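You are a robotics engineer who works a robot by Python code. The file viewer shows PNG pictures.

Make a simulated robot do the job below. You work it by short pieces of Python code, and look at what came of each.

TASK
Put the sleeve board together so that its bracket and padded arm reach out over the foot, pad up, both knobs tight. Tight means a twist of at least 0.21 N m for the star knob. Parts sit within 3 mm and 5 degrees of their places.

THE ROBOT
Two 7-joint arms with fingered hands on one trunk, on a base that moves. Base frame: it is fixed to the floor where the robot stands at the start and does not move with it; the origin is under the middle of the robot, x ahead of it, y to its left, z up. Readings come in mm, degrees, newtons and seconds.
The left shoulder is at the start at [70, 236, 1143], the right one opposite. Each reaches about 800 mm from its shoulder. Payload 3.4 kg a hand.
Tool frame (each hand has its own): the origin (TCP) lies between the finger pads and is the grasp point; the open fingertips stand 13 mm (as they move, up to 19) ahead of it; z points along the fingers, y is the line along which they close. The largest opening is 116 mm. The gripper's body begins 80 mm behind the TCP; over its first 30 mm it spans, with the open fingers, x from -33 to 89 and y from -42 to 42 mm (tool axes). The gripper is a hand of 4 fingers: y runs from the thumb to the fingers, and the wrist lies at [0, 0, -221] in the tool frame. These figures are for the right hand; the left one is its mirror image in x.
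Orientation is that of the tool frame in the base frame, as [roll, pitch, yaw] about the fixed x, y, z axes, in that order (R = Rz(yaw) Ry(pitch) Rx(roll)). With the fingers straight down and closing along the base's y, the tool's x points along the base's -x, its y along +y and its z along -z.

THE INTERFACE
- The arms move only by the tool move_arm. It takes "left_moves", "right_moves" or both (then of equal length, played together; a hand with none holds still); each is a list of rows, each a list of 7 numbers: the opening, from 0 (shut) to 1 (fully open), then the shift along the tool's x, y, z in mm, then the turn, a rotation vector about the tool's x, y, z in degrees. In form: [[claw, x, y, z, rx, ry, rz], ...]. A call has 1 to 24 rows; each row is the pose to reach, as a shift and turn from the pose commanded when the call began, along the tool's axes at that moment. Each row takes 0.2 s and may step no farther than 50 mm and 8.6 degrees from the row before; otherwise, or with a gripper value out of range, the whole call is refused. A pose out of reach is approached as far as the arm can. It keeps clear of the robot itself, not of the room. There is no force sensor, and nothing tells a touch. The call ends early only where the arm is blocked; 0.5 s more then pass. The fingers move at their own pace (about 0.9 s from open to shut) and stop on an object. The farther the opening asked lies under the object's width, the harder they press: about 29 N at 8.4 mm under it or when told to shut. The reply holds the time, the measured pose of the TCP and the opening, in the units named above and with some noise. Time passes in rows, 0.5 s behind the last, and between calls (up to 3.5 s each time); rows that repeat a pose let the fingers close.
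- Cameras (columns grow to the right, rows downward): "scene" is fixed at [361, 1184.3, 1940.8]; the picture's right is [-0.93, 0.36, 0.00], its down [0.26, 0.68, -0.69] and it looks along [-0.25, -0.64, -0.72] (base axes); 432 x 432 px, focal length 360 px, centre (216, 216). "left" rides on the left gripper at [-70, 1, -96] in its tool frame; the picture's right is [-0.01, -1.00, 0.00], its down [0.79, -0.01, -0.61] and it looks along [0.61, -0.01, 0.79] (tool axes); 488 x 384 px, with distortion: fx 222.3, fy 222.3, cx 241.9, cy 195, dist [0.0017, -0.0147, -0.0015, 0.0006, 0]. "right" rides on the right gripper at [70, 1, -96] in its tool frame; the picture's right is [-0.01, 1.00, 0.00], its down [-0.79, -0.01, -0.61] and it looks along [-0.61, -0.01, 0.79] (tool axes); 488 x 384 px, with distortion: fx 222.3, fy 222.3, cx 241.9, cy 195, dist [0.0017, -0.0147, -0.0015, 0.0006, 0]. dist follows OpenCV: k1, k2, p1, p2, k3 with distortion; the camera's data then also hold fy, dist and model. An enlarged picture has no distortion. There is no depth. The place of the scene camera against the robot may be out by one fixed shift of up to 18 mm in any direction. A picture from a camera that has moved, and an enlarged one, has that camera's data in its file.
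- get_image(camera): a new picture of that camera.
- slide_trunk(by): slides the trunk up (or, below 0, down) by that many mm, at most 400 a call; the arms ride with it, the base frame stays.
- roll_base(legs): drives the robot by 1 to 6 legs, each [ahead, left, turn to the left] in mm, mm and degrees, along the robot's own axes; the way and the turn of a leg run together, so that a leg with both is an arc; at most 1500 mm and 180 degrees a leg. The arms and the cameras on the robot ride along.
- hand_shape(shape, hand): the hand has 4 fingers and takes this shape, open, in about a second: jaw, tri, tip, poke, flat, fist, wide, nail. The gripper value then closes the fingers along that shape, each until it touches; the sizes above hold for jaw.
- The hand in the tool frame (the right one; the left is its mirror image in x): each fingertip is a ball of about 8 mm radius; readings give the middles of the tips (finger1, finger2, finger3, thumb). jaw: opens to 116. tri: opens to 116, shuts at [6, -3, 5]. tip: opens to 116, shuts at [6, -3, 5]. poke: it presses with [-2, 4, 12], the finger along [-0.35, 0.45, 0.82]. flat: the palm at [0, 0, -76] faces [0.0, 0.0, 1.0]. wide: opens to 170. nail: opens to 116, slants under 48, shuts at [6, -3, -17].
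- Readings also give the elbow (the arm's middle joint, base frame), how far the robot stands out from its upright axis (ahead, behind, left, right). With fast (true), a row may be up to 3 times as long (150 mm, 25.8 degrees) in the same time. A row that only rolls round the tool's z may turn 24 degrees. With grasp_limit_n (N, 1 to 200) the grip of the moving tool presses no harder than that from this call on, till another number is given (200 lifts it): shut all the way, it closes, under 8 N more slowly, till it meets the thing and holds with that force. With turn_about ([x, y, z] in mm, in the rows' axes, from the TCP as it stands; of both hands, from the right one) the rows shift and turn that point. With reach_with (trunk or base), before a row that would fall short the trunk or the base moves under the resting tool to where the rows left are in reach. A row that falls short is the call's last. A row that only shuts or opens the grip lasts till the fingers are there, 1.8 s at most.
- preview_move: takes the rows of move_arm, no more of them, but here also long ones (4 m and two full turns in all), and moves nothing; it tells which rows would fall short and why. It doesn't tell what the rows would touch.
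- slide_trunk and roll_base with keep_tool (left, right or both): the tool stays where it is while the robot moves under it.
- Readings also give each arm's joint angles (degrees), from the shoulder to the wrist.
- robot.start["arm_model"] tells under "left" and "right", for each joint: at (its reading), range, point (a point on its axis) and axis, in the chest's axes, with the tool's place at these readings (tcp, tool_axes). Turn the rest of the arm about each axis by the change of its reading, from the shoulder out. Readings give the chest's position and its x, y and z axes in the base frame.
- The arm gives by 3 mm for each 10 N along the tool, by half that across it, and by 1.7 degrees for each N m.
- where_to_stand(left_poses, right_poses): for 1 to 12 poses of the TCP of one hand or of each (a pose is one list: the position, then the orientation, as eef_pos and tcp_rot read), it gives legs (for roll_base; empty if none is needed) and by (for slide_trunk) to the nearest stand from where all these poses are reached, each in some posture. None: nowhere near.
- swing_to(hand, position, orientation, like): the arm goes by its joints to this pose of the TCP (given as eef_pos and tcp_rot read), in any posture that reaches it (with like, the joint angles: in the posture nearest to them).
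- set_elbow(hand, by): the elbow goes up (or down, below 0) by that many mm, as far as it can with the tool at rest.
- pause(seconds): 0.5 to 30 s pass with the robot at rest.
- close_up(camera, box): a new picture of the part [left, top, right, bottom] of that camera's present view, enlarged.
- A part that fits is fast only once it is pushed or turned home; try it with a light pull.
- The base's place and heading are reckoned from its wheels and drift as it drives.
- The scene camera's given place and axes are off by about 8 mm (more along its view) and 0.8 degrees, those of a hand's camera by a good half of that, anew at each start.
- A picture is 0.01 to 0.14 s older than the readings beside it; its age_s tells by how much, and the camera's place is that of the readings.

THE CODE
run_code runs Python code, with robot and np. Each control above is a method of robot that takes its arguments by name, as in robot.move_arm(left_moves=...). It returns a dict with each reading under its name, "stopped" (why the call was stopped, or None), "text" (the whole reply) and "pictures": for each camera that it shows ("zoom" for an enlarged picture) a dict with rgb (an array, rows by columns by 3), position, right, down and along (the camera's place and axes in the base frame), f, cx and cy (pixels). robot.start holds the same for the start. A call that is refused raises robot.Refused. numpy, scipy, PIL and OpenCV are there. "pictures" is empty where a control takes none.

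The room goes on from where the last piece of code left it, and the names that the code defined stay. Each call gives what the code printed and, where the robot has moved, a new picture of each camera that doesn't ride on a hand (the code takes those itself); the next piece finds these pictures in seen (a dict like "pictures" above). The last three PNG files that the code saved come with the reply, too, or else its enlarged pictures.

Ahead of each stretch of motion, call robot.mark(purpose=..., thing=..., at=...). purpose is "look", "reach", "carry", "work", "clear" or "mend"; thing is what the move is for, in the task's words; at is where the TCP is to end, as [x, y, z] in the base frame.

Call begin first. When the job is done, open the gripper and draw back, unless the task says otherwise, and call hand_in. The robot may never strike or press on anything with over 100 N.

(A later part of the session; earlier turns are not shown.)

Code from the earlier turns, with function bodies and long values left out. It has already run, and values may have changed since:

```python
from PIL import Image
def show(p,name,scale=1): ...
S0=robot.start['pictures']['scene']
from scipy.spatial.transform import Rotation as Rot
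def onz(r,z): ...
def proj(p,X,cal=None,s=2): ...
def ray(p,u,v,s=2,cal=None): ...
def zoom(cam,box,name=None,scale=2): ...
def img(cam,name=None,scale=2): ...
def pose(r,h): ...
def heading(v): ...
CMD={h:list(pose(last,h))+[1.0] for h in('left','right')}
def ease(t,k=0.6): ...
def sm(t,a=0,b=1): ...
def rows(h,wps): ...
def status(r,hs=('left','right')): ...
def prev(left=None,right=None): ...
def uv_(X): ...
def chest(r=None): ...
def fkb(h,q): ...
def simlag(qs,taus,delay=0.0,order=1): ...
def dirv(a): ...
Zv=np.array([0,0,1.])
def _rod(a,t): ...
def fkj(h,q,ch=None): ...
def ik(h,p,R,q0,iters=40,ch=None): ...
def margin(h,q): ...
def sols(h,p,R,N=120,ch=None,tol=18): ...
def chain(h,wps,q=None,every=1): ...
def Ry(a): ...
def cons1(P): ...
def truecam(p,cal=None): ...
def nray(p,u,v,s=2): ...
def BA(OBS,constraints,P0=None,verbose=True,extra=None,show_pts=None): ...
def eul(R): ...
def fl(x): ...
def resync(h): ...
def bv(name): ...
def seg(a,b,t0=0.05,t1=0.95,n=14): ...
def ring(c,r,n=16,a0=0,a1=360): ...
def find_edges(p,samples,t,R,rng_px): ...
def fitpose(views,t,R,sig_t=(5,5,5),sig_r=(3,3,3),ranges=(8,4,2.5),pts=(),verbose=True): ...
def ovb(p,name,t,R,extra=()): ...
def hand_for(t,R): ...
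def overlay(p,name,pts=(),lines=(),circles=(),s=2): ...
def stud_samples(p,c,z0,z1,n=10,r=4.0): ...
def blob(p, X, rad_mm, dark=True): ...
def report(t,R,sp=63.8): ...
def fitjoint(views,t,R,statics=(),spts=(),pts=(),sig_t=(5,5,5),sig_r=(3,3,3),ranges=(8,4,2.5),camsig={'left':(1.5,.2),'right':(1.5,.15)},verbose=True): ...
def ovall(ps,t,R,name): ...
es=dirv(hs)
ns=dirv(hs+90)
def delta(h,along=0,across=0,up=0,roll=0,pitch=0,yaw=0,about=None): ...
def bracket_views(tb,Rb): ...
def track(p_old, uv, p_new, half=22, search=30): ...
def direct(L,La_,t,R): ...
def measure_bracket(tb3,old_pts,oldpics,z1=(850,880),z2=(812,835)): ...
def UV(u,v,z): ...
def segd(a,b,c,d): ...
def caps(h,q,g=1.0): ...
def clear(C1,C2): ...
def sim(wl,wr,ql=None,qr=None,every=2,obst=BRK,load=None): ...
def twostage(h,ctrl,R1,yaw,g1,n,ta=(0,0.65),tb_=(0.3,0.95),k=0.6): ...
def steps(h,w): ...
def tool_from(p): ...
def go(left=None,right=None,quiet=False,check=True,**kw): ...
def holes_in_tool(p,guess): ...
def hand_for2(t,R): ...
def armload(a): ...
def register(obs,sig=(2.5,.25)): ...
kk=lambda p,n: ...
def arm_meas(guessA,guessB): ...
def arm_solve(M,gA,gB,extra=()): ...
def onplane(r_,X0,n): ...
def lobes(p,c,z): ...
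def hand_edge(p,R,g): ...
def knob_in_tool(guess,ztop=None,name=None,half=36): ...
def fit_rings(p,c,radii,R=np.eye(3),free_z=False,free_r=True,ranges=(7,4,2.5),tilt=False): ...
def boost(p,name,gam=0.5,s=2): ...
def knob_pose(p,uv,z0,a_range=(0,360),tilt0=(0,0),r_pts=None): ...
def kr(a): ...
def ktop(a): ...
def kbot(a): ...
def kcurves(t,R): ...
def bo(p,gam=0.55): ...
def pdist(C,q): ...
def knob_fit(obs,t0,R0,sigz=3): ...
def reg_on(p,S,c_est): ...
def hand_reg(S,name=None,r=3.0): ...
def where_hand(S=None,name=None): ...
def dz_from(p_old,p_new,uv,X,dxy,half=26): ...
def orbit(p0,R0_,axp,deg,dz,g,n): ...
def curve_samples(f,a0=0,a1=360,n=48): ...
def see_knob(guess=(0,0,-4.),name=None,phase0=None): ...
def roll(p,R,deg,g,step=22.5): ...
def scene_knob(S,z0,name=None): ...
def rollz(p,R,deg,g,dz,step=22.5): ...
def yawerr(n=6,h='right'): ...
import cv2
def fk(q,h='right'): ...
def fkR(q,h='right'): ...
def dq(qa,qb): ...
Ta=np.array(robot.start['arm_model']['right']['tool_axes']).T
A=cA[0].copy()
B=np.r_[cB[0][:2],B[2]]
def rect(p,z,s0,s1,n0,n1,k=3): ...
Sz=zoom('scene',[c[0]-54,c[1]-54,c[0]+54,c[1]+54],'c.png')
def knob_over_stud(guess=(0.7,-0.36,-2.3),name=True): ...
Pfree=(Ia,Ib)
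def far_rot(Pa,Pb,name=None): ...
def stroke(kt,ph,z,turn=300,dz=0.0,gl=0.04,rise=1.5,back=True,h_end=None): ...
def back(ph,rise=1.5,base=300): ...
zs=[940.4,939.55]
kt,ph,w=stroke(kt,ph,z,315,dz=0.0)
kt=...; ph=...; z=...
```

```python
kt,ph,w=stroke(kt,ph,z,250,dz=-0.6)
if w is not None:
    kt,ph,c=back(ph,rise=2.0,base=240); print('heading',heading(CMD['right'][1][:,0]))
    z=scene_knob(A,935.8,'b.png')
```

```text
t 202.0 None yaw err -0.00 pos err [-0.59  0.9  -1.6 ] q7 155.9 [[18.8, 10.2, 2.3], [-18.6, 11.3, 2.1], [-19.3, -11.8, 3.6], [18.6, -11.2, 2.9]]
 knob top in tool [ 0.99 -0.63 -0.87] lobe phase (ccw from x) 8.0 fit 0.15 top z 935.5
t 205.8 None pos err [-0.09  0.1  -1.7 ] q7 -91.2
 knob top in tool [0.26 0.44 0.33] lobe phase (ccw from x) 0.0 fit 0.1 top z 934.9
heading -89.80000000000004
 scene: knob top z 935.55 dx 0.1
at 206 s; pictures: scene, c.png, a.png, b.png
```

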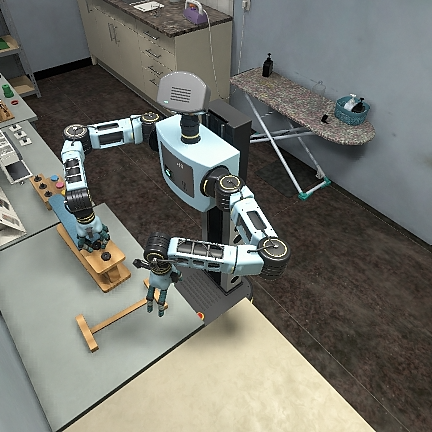

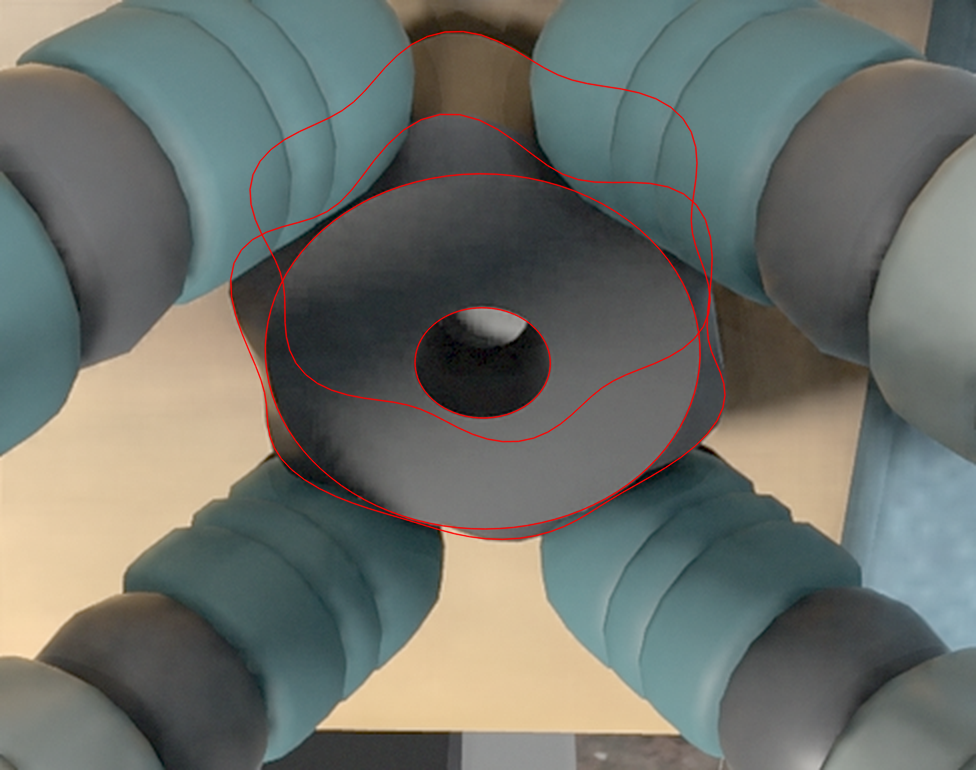

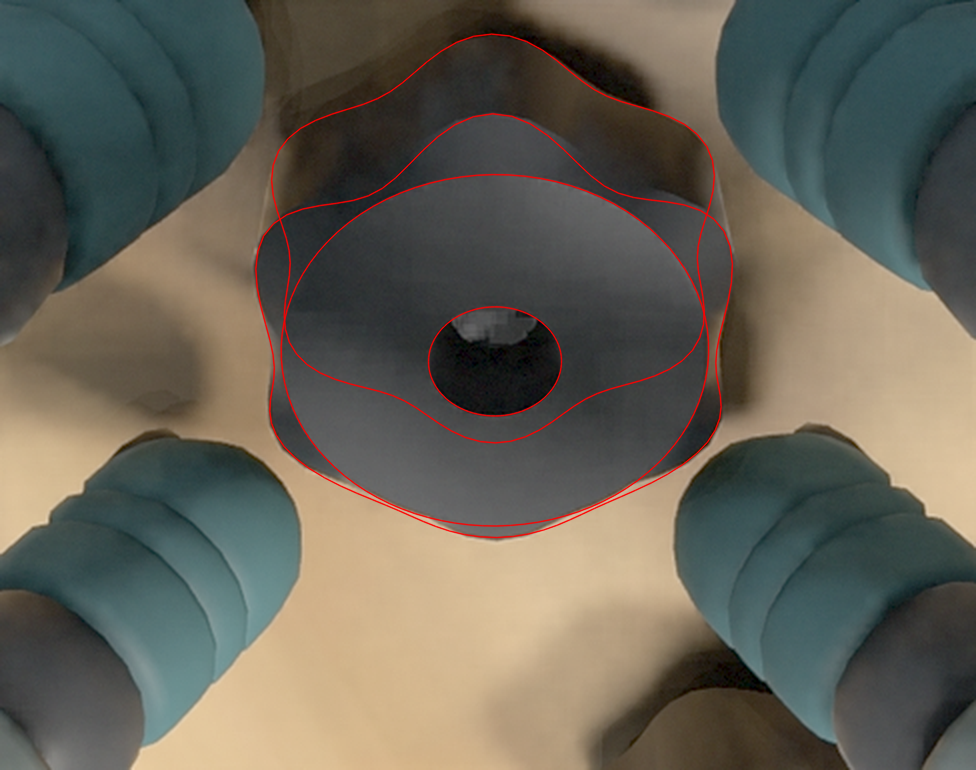

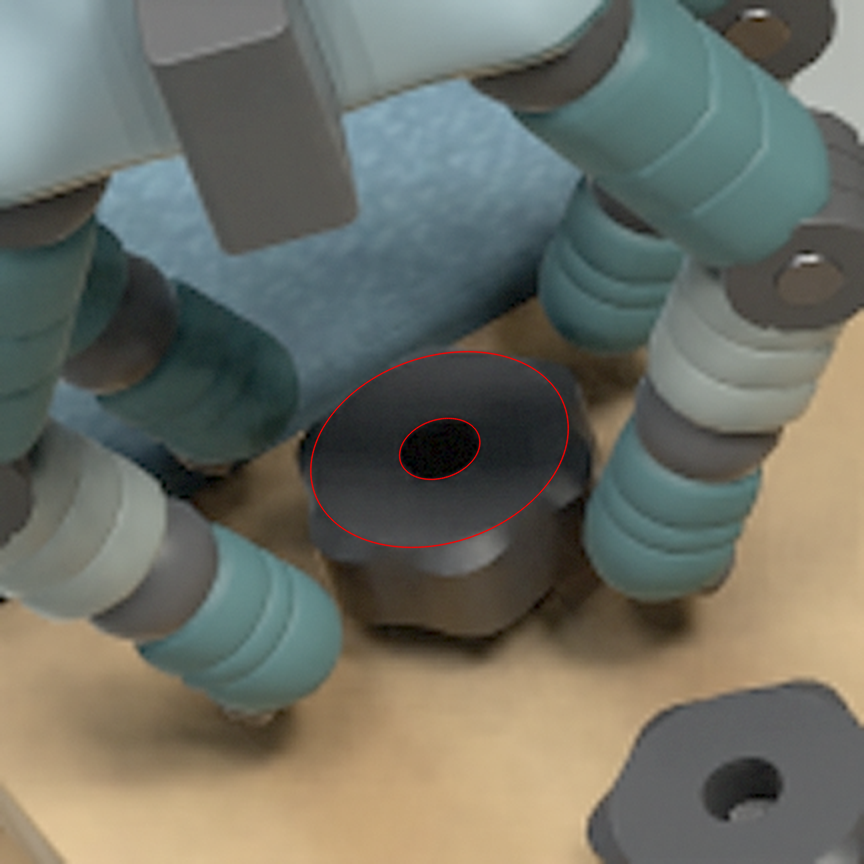

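```python
def nip(deg,g=0.025,first=None,dz=0,thing='star knob on the front stud',**kw):
    p,R,_=CMD['right']
    robot.mark(purpose='work',thing=thing,at=[float(x) for x in p+[0,0,dz]])
    n=int(np.ceil(deg/12))+1; ts=1-(1-np.arange(1,n+1)/n)**1.6
    w=(first or [])
    if first: p=first[-1][0]
    w=w+[(p+[0,0,dz*t],R@_rod(Zv,np.radians(deg*t)),g) for t in ts]
    r=go(right=w,quiet=True,**kw)
    e=np.degrees(Rot.from_matrix(pose(r,'right')[1]@CMD['right'][1].T).as_rotvec())[2]
    hq=(heading((fkR(r['right_joint angles'])@Ta)[:,0])+17.65-heading(CMD['right'][1][:,0])+180)%360-180
    I_=img('right'); pt,Rt=tool_from(I_); e2=np.degrees(Rot.from_matrix(Rt@CMD['right'][1].T).as_rotvec())[2]
    print('t',r['time'],r['stopped'],'lag: tcp %.2f joints %.2f cam %.2f'%(e,hq,e2),'pos err',pose(r,'right')[0]-CMD['right'][0],'q7',r['right_joint angles'][-1],'\n tips',r['right_fingertips'])
    kt,ph,c=see_knob((0.5,-0.3,-3),'a.png'); print(' lobes at',round((heading(CMD['right'][1][:,0])+ph)%60,1),'hand heading',round(heading(CMD['right'][1][:,0]),1))
    return I_,kt,ph
def board_check(name='b.png'):
    c=proj(S0,B+es*170+[0,0,-50],s=1); Z_=zoom('scene',[c[0]-54,c[1]-54,c[0]+54,c[1]+54]); out=[]
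    ga=cv2.cvtColor(Sz['rgb'].astype(np.uint8),cv2.COLOR_RGB2GRAY); gb=cv2.cvtColor(Z_['rgb'].astype(np.uint8),cv2.COLOR_RGB2GRAY)
    X_=[B+es*410+[0,0,-7],B+es*380+[0,0,-7],np.r_[(B-es*33+ns*56)[:2],802],np.r_[(B-es*33-ns*56)[:2],802],np.r_[(B-es*33+ns*52)[:2],916]]
    a=np.array([proj(Sz,x,s=1) for x in X_],np.float32)[:,None]; b,st,_=cv2.calcOpticalFlowPyrLK(ga,gb,a,None,winSize=(25,25),maxLevel=3)
    print(' board moved (mm)',[(onz(ray(Z_,*q,s=1),x[2])-x)[:2].round(1).tolist() for q,x in zip(b[:,0],X_)])
    if name: show(Z_,name)
p,R,g=CMD['right']; p1=p+[0,0,-1.2]
I1,kt,ph=nip(80,first=[(p1,R,0.16),(p1,R,0.025)],grasp_limit_n=200); board_check()
```

```text
t 208.6 None lag: tcp 0.10 joints 0.14 cam 0.02 pos err [-1.19  1.6  -2.8 ] q7 -11.1 
 tips [[18.0, 8.8, 2.5], [-19.5, 8.1, 3.2], [-19.1, -9.5, 3.6], [20.2, -5.3, 1.3]]
 knob top in tool [ 0.92 -0.58 -2.62] lobe phase (ccw from x) 12.0 fit 0.12 top z 934.4
 lobes at 22.2 hand heading -169.8
 board moved (mm) [[16.5, -58.4], [-9.7, 10.0], [0.0, -0.0], [0.3, 0.2], [0.2, -0.1]]
at 210 s; pictures: scene, a.png, b.png
```

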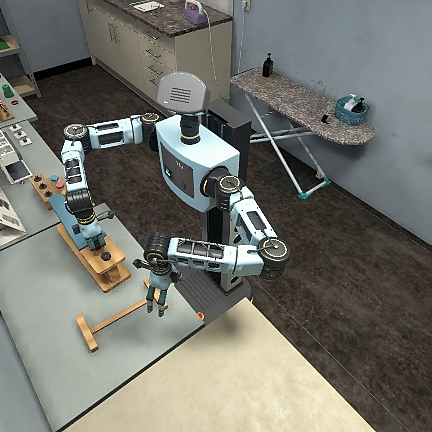

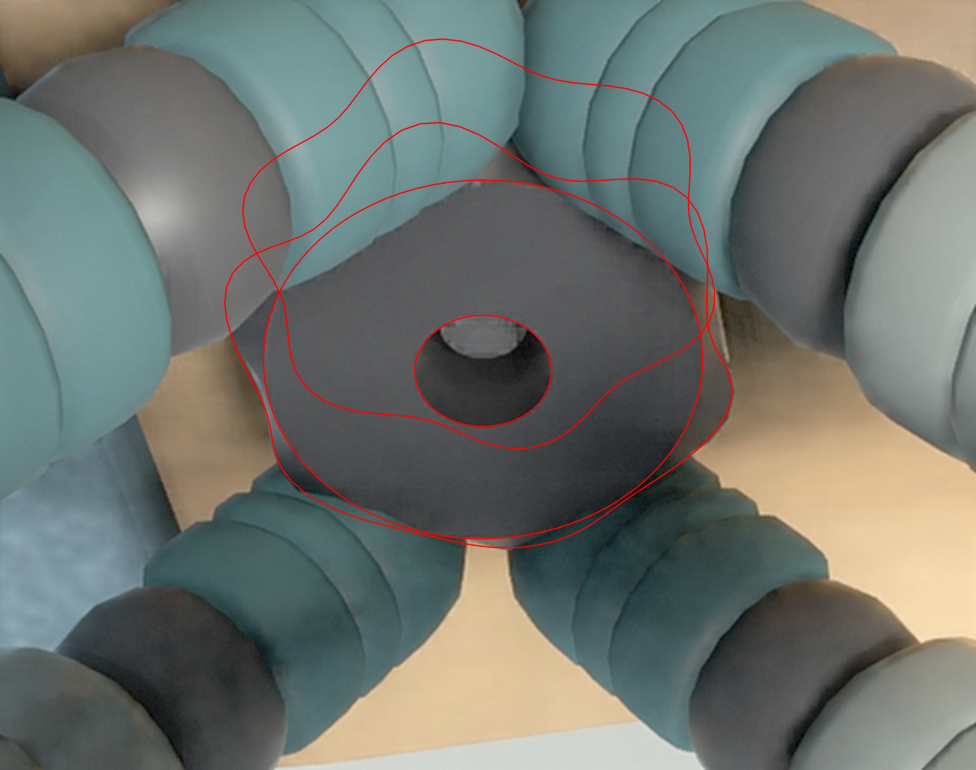

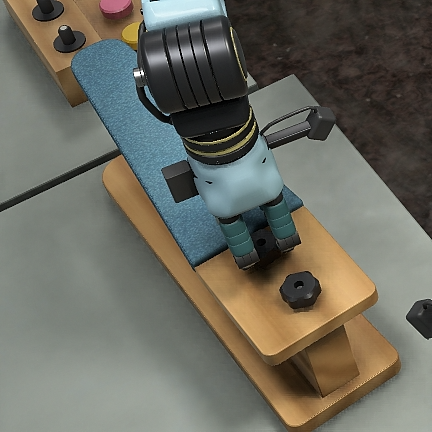

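```python
I2,kt,ph=nip(40); board_check()
```

```text
t 211.4 None lag: tcp -0.10 joints -0.10 cam -0.31 pos err [-0.49  1.6  -2.7 ] q7 28.7 
 tips [[19.5, 7.5, 1.9], [-19.4, 8.8, 2.8], [-18.1, -8.8, 2.7], [21.0, -3.2, -0.1]]
 knob top in tool [ 1.18 -0.99 -3.03] lobe phase (ccw from x) 14.0 fit 0.12 top z 935.2
 lobes at 44.2 hand heading 150.2
 board moved (mm) [[16.5, -58.4], [-2.3, -0.3], [0.0, -0.0], [0.3, 0.2], [0.2, -0.1]]
at 211 s; pictures: scene, a.png, b.png
```

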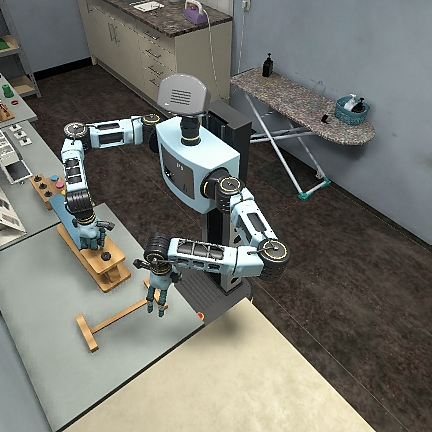

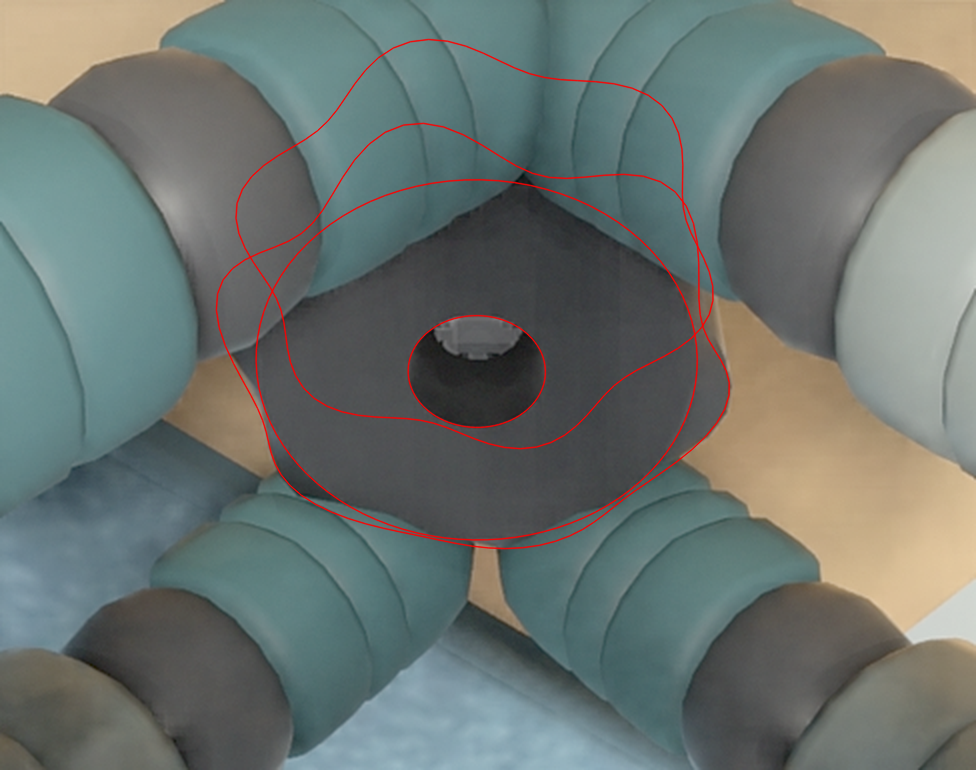

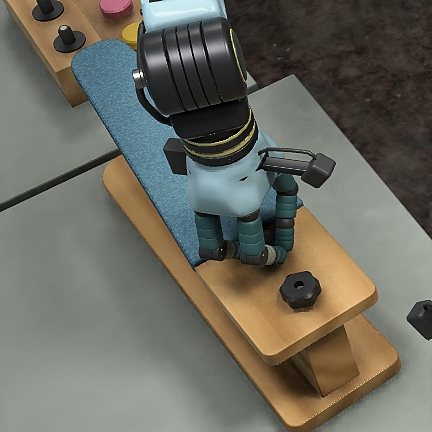

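```python
I3,kt,ph=nip(40); board_check()
```

```text
t 213.2 None lag: tcp 0.10 joints 0.10 cam -0.05 pos err [ 0.91  2.5  -2.9 ] q7 68.3 
 tips [[18.8, 6.9, 3.5], [-18.6, 7.7, 3.2], [-20.3, -9.6, 3.4], [20.8, 1.5, -0.8]]
 knob top in tool [ 1.01 -1.92 -1.94] lobe phase (ccw from x) 19.0 fit 0.18 top z 934.5
 lobes at 9.2 hand heading 110.2
 board moved (mm) [[16.5, -58.5], [-2.4, -0.4], [0.0, -0.1], [0.3, 0.0], [0.1, -0.3]]
at 213 s; pictures: scene, a.png, b.png
```

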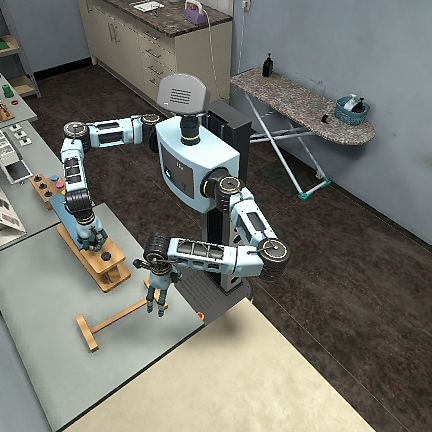

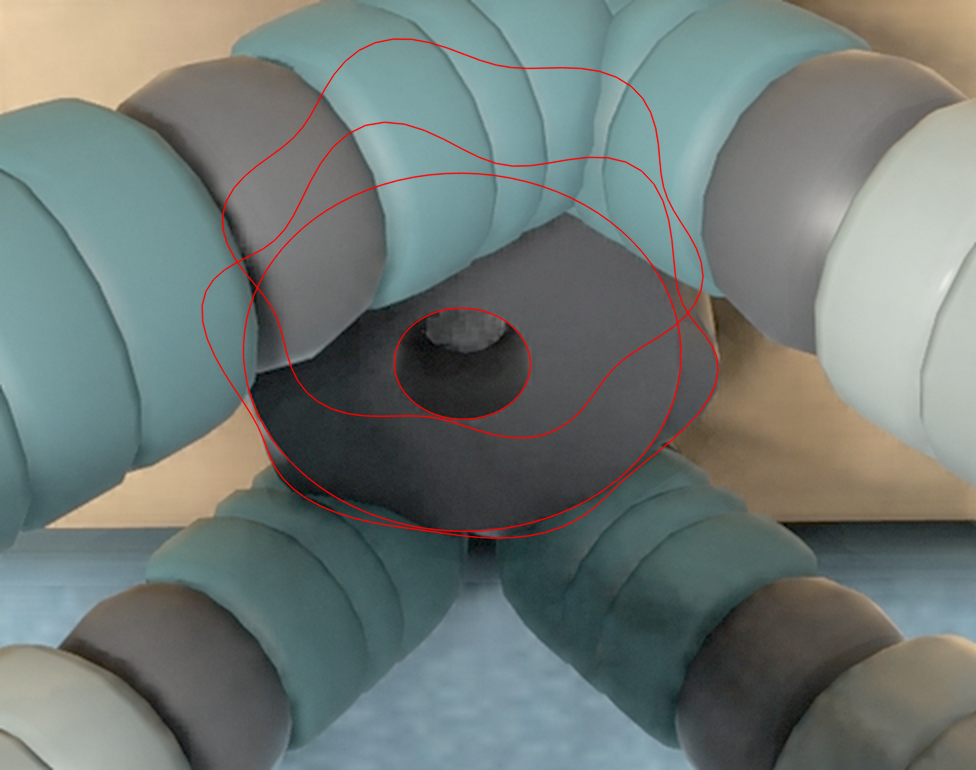

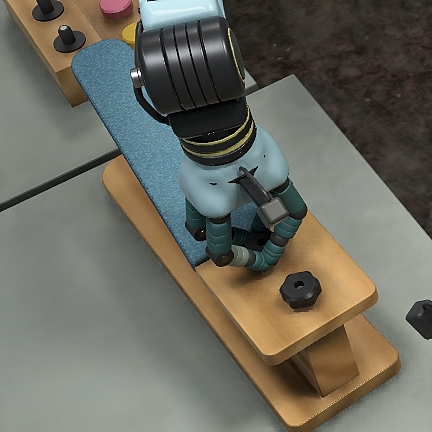

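```python
p,R,g=CMD['right']; print(p)
robot.mark(purpose='work',thing='star knob on the front stud',at=[float(x) for x in p+[0,0,-2.5]])
w=rollz(p,R,-79,0.22,0,step=20); dzs=[1.0,1.0,0.3,-1.0]; w=[(a[0]+[0,0,d],a[1],a[2]) for a,d in zip(w,dzs)]; w.append((p+[0,0,-2.6],w[-1][1],0.22))
r=go(right=[(p,R,0.22)]+w,quiet=True); status(r,('right',))
kt,ph,c=see_knob((0.5,0,-3),'a.png'); z=scene_knob(A,935.4,'b.png'); _=img('right','c.png')
```

```text
[455.29 268.   934.6 ]
t 215.6 stopped None chest [6.1, 164.0, 1152.8]
right [454.3 271.8 934.4] [180.0, -0.4, -171.1] err [-0.99  3.8   2.4 ] [-0.06  0.4  -0.3 ] open 12.8 
   q [95.0, 21.7, -95.3, 93.0, 94.8, -86.1, -10.4] elbow [418.8, -32.1, 1174.0] 
   tips [[18.9, 12.0, 4.1], [-19.2, 11.2, 3.8], [-19.9, -15.9, 3.3], [19.8, -3.9, -0.3]]
 knob top in tool [ 3.32 -4.07 -3.06] lobe phase (ccw from x) -28.0 fit 0.02 top z 937.7
 scene: knob top z 938.25 dx -0.2
at 218 s; pictures: scene, a.png, b.png, c.png
```

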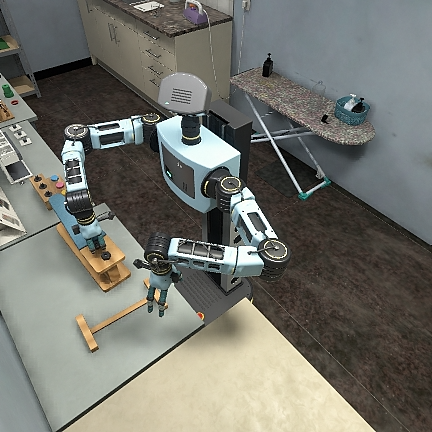

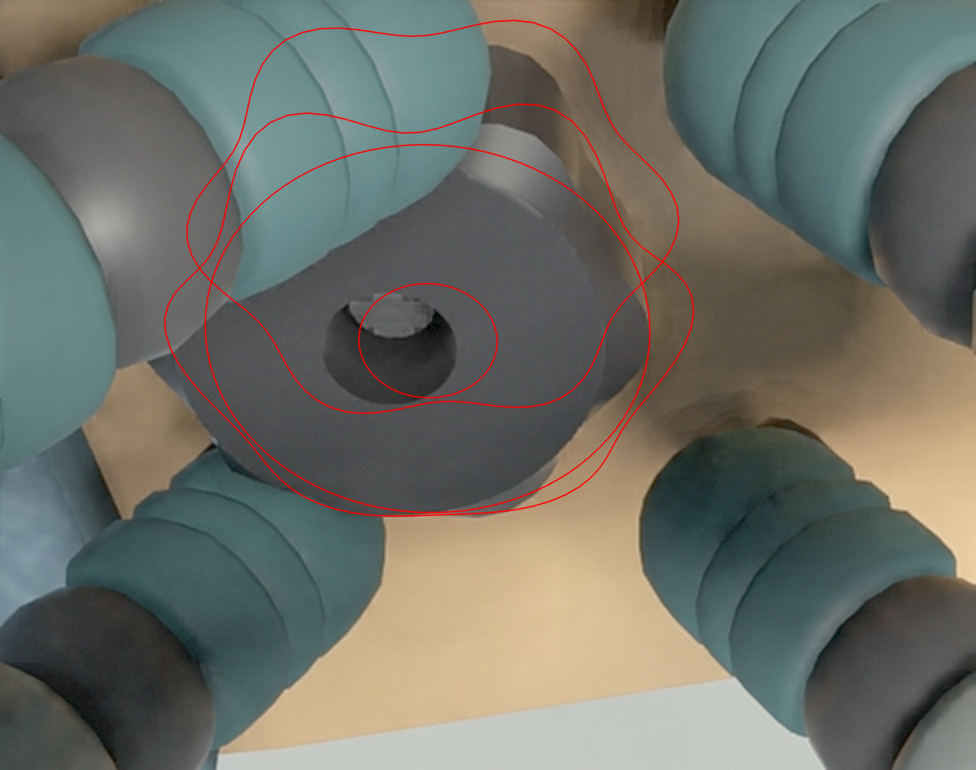

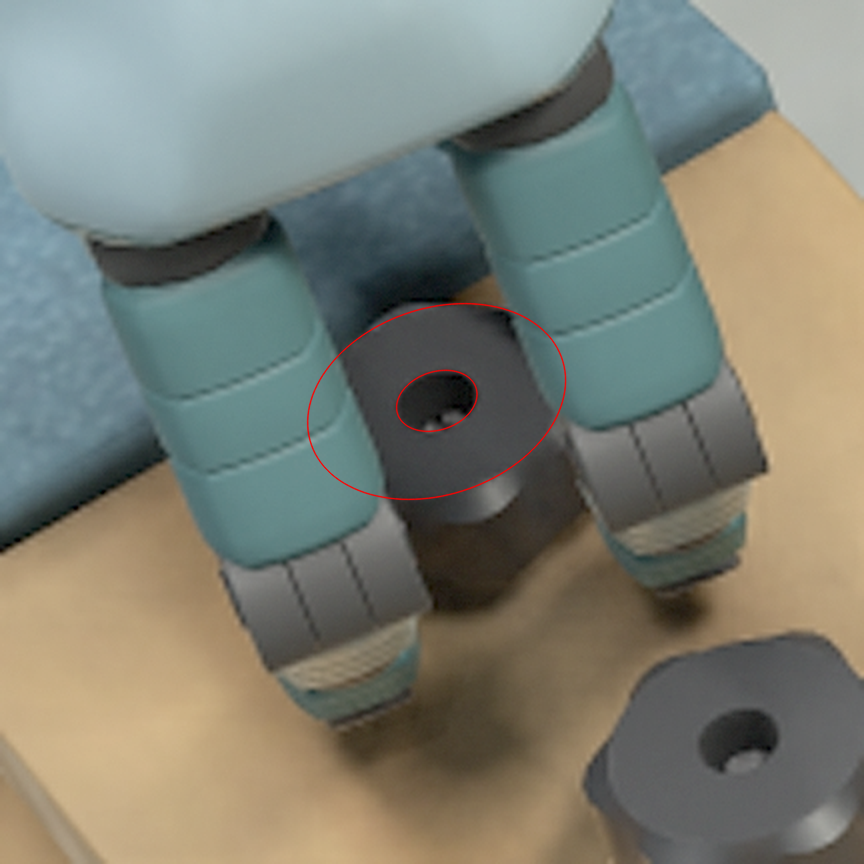

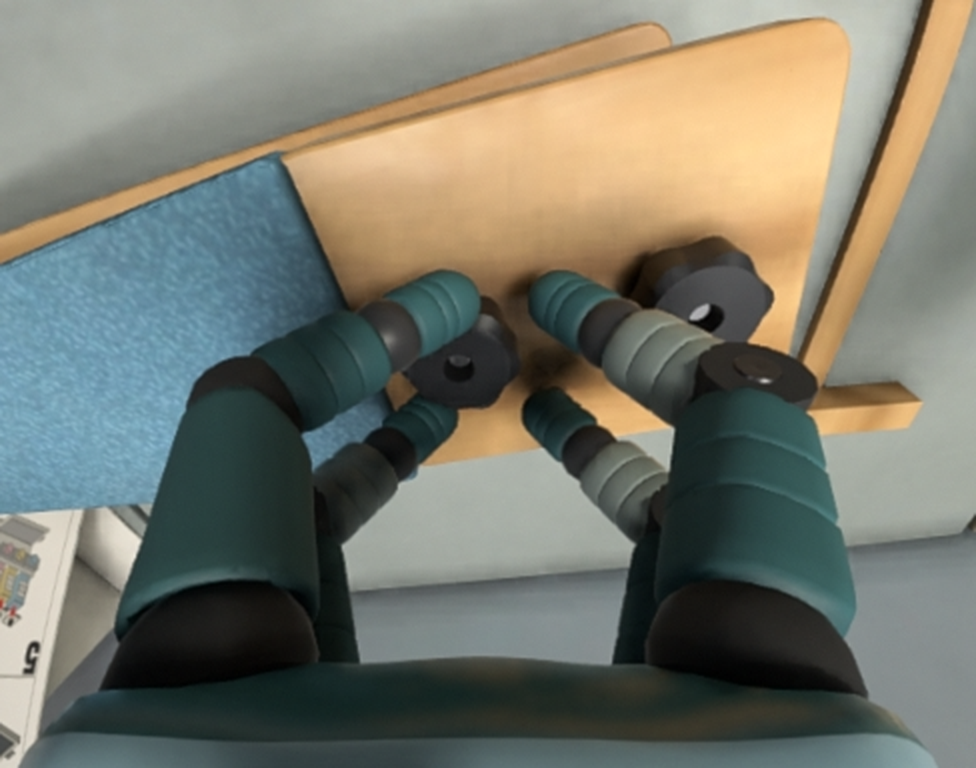

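```python
board_check('b.png')
Rf=img('right'); pt,Rt=tool_from(Rf); print('tool',pt,'cmd',CMD['right'][0])
pz,pt,Rt=knob_in_tool(np.array([2.,-5,-2]),half=70); show(bo(pz,0.6),'c.png')
kt,ph,c=see_knob((2.5,-6,-2),'a.png'); print(c)
c_=proj(S0,np.r_[B[:2],935.1],s=1); ZB=zoom('scene',[c_[0]-9,c_[1]-9,c_[0]+9,c_[1]+9]); q=bo(ZB,0.6); q.pop('_f',None)
g1=onz(ray(q,*blob(q,np.r_[B[:2],935.1]+[0,-3,0],4.35,dark=True)),935.1); cB=fit_rings(q,g1,[4.35],free_r=False,ranges=(10,5,3)); print('knob1',cB[0]-B,cB[3])
```

```text
board moved (mm) [[16.5, -58.4], [-10.2, 8.7], [0.1, -2.6], [0.5, -2.6], [0.1, -2.8]]
tool [453.53 273.95 934.83] cmd [455.29 268.   932.  ]
 knob top in tool [ 1.53 -6.58 -0.67] lobe phase (ccw from x) 29.0 fit 0.12 top z 935.5
[453.03 267.21 935.49]
knob1 [ 0.14 -2.82  5.53] 0.2621052117585529
at 225 s; pictures: b.png, c.png, a.png
```

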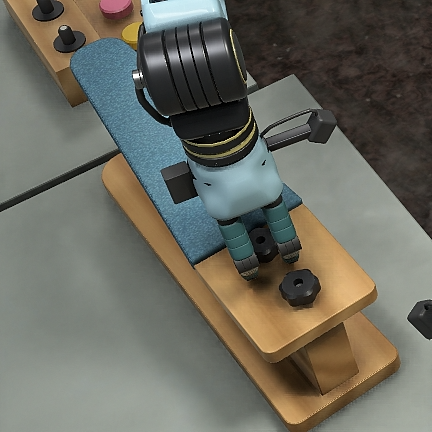

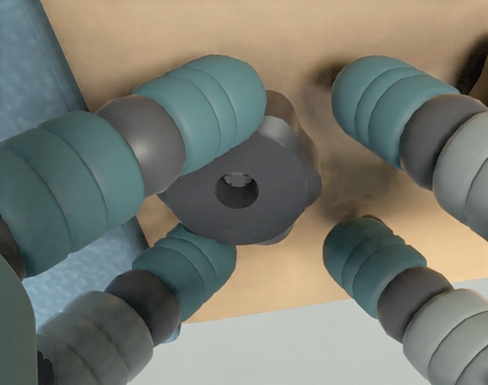

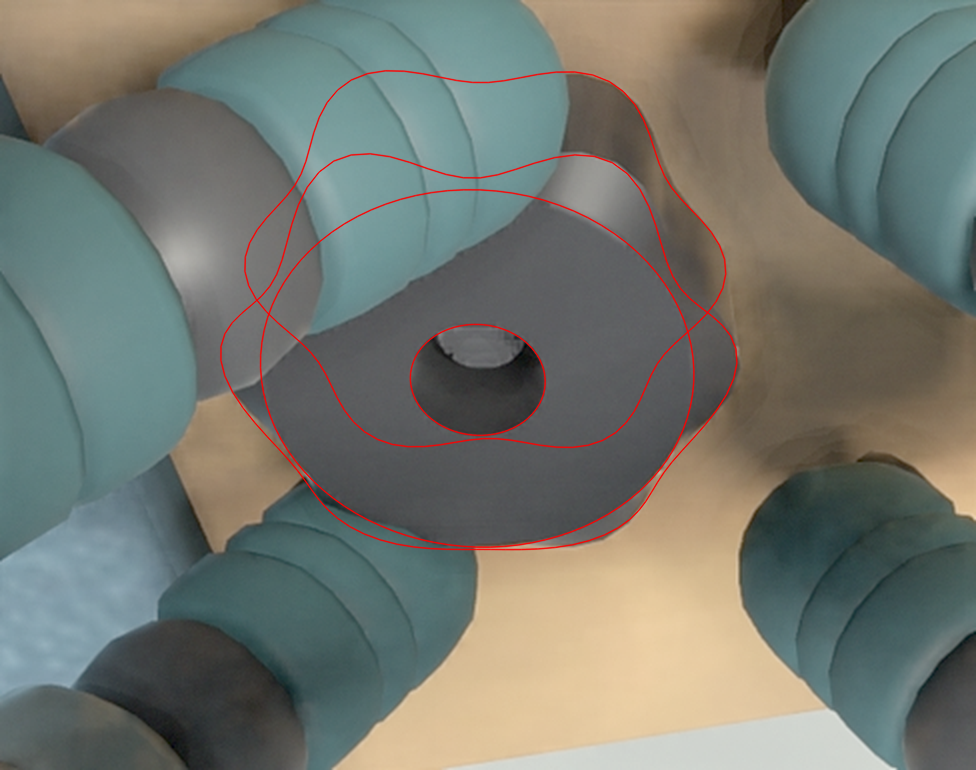

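```python
p,R,g=CMD['right']
p1=p+[0,-1.5,13]
robot.mark(purpose='mend',thing='star knob on the front stud',at=[float(x) for x in p1])
r=go(right=[(p+[0,1.5,6],R,0.22),(p+[0,0.5,11],R,0.22),(p1,R,0.22)],quiet=True); status(r,('right',))
board_check(None)
kt,ph,c=see_knob((0.5,0,9),'a.png'); print(c); _=img('right','c.png')
c_=proj(S0,np.r_[(A+B)[:2]/2,935.1],s=1); ZB=zoom('scene',[c_[0]-14,c_[1]-14,c_[0]+14,c_[1]+14],'b.png'); q=bo(ZB,0.6); q.pop('_f',None)
for S_ in (B,A):
    g1=onz(ray(q,*blob(q,np.r_[S_[:2],935.1]+[0,-3,0],4.35,dark=True)),935.1); cB=fit_rings(q,g1,[4.35],free_r=False,ranges=(8,4,2.5)); print('knob',cB[0]-S_,cB[3])
```

```text
t 226.2 stopped None chest [9.3, 162.7, 1151.8]
right [456.5 267.6 944.3] [-179.9, -0.1, -170.8] err [ 1.21  1.1  -0.7 ] [-0.11  0.08  0.  ] open 24.2 
   q [96.0, 22.3, -94.5, 93.6, 95.3, -87.4, -10.5] elbow [416.4, -36.2, 1176.6] 
   tips [[19.3, 20.3, 5.6], [-19.5, 19.8, 5.2], [-18.6, -20.5, 4.6], [18.9, -20.8, 4.9]]
 board moved (mm) [[1.0, -11.2], [-6.2, -0.8], [3.3, -11.1], [3.6, -10.9], [3.3, -11.2]]
 knob top in tool [4.38 3.22 6.37] lobe phase (ccw from x) -15.0 fit 0.18 top z 938.9
[451.09 269.4  938.9 ]
knob [  3.29 -11.21   5.53] 0.3230956328133309
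knob [  3.32 -11.28   5.58] 0.3387126470929152
at 226 s; pictures: scene, a.png, c.png, b.png
```

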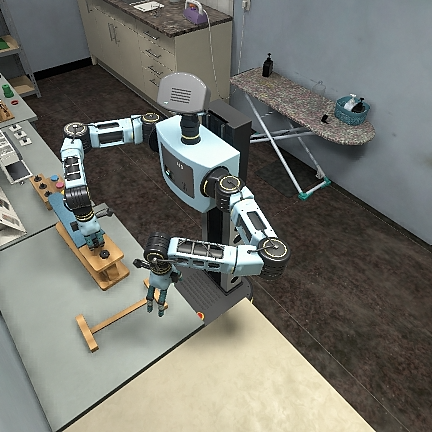

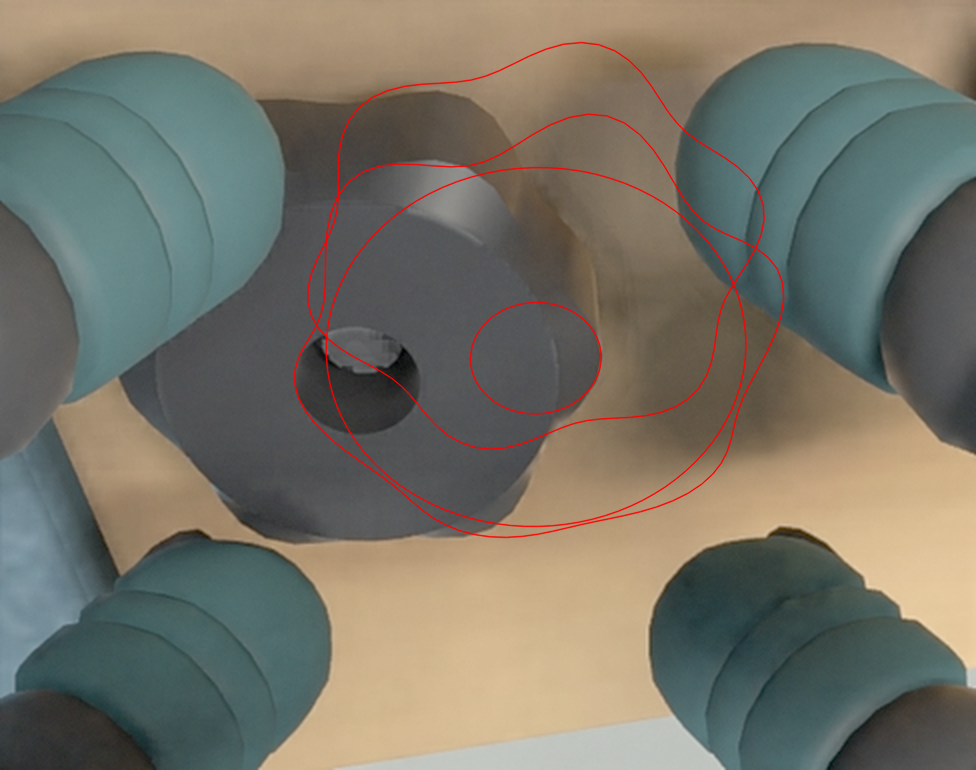

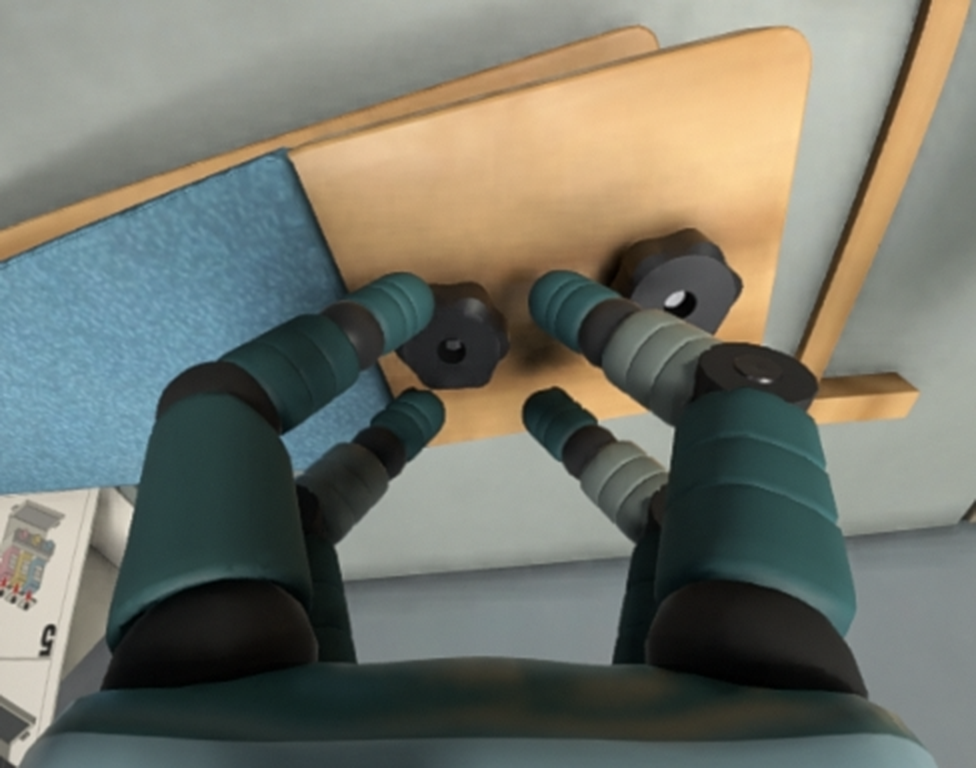

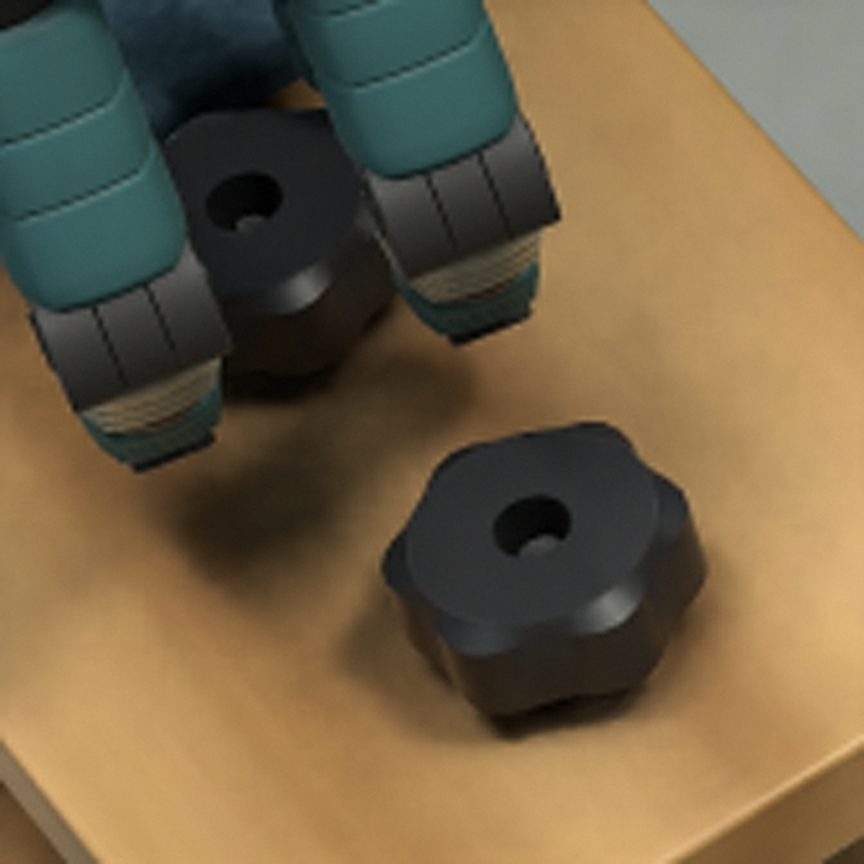

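```python
A=A+[3.3,-11.2,0]; B=B+[3.3,-11.2,0]; K1top=np.r_[B[:2],935.15]
Rf=img('right'); pt,Rt=tool_from(Rf); gs=Rt.T@(np.r_[A[:2],935.15]-pt); print(gs)
kt,ph,c=see_knob(tuple(gs),'a.png'); print(c-A)
c=proj(S0,B+es*170+[0,0,-50],s=1); Sz=zoom('scene',[c[0]-54,c[1]-54,c[0]+54,c[1]+54],'b.png')
def board_check(name=None):
    c=proj(S0,B+es*170+[0,0,-50],s=1); Z_=zoom('scene',[c[0]-54,c[1]-54,c[0]+54,c[1]+54])
    ga=cv2.cvtColor(Sz['rgb'].astype(np.uint8),cv2.COLOR_RGB2GRAY); gb=cv2.cvtColor(Z_['rgb'].astype(np.uint8),cv2.COLOR_RGB2GRAY)
    X_=[np.r_[(B+es*372+ns*42)[:2],802],np.r_[(B-es*33+ns*56)[:2],802],np.r_[(B-es*33-ns*56)[:2],802],np.r_[(B-es*33+ns*52)[:2],916]]
    a=np.array([proj(Sz,x,s=1) for x in X_],np.float32)[:,None]; b,st,_=cv2.calcOpticalFlowPyrLK(ga,gb,a,None,winSize=(21,21),maxLevel=1)
    print(' board moved (foot tip, 3 rear corners; mm)',[(onz(ray(Z_,*q,s=1),x[2])-x)[:2].round(1).tolist() for q,x in zip(b[:,0],X_)])
    if name: show(Z_,name)
board_check()
```

```text
[-0.03 -9.28 10.16]
 knob top in tool [ 0.58 -9.05  9.71] lobe phase (ccw from x) -27.0 fit 0.13 top z 935.6
[-0.64  0.13  6.08]
 board moved (foot tip, 3 rear corners; mm) [[0.0, 0.0], [-0.0, 0.0], [-0.0, 0.0], [0.0, -0.0]]
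at 226 s; pictures: a.png, b.png
```

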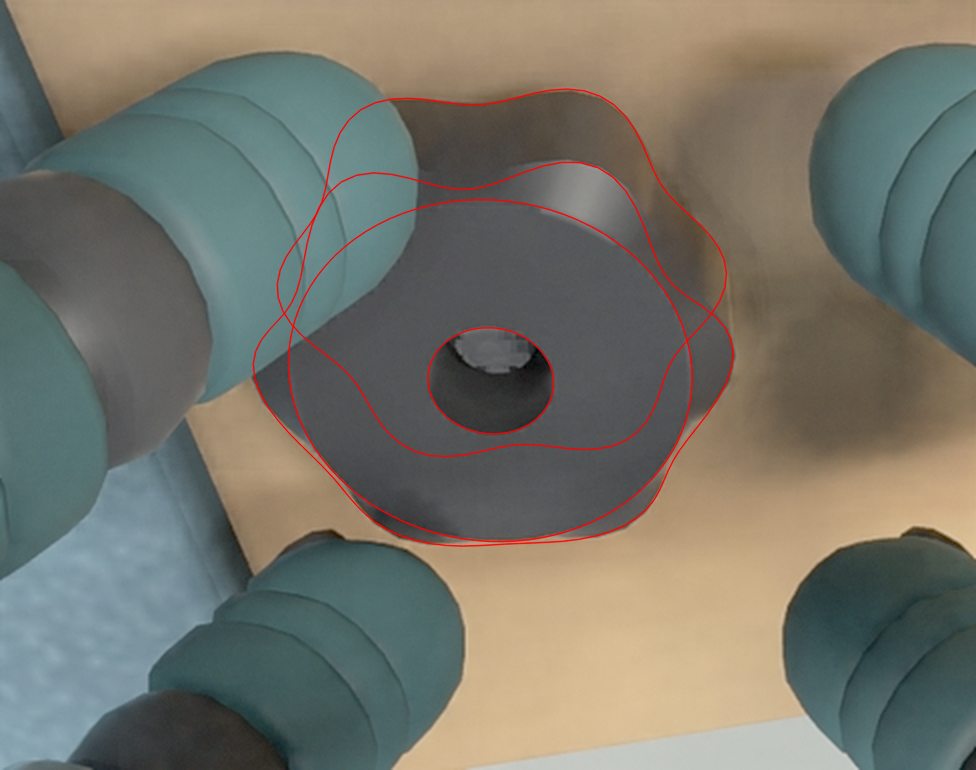

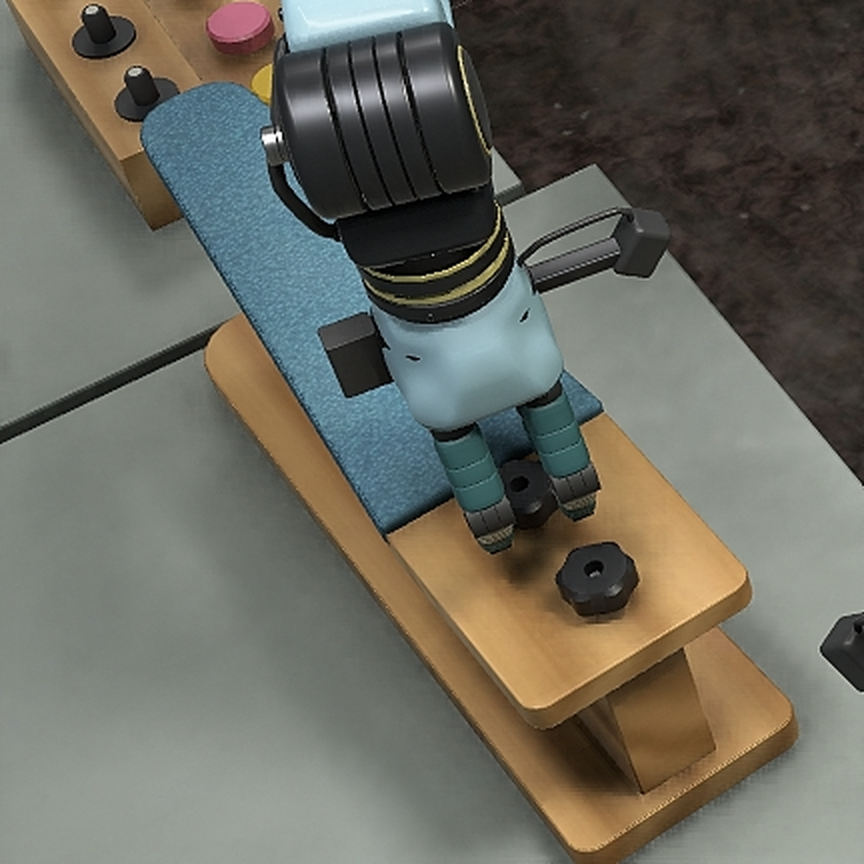

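```python
p,R,g=CMD['right']
Rn=R@_rod(Zv,np.radians(-95))
pc=np.r_[A[:2]+[0.3,-0.7],0]-Rn@np.array([0.9,-0.4,0]); pc[2]=p[2]
w=[(p+(pc-p)*0.55,R@_rod(Zv,np.radians(-7)),0.22),(pc,R@_rod(Zv,np.radians(-15)),0.22)]
w+=rollz(pc,w[-1][1],-72,0.22,-4.0,step=18)
w+=[(pc+[0,0,-9.5],Rn,0.22)]
robot.mark(purpose='mend',thing='star knob on the front stud',at=[float(x) for x in w[-1][0]])
r=go(right=w,quiet=True); status(r,('right',))
kt,ph,c=see_knob((0.9,-0.4,0),'a.png'); z=scene_knob(A,935.4,'b.png'); board_check()
```

```text
t 228.3 stopped None chest [8.8, 162.0, 1147.5]
right [455.9 259.1 933.6] [179.6, 0.0, -76.1] err [-1.16  1.31 -1.9 ] [-0.1   0.39 -0.3 ] open 24.2 
   q [94.8, 24.2, -94.0, 95.3, 94.4, -87.5, -105.5] elbow [419.7, -47.9, 1165.2] 
   tips [[18.8, 21.1, 5.3], [-18.6, 21.0, 4.4], [-19.2, -21.3, 5.3], [18.6, -21.2, 5.2]]
 knob top in tool [ 1.39 -1.3  -0.06] lobe phase (ccw from x) -2.0 fit 0.14 top z 935.8
 scene: knob top z 935.35 dx 0.0
 board moved (foot tip, 3 rear corners; mm) [[0.0, 0.0], [-0.0, 0.0], [-0.1, -0.0], [-0.0, -0.0]]
at 228 s; pictures: scene, a.png, b.png
```

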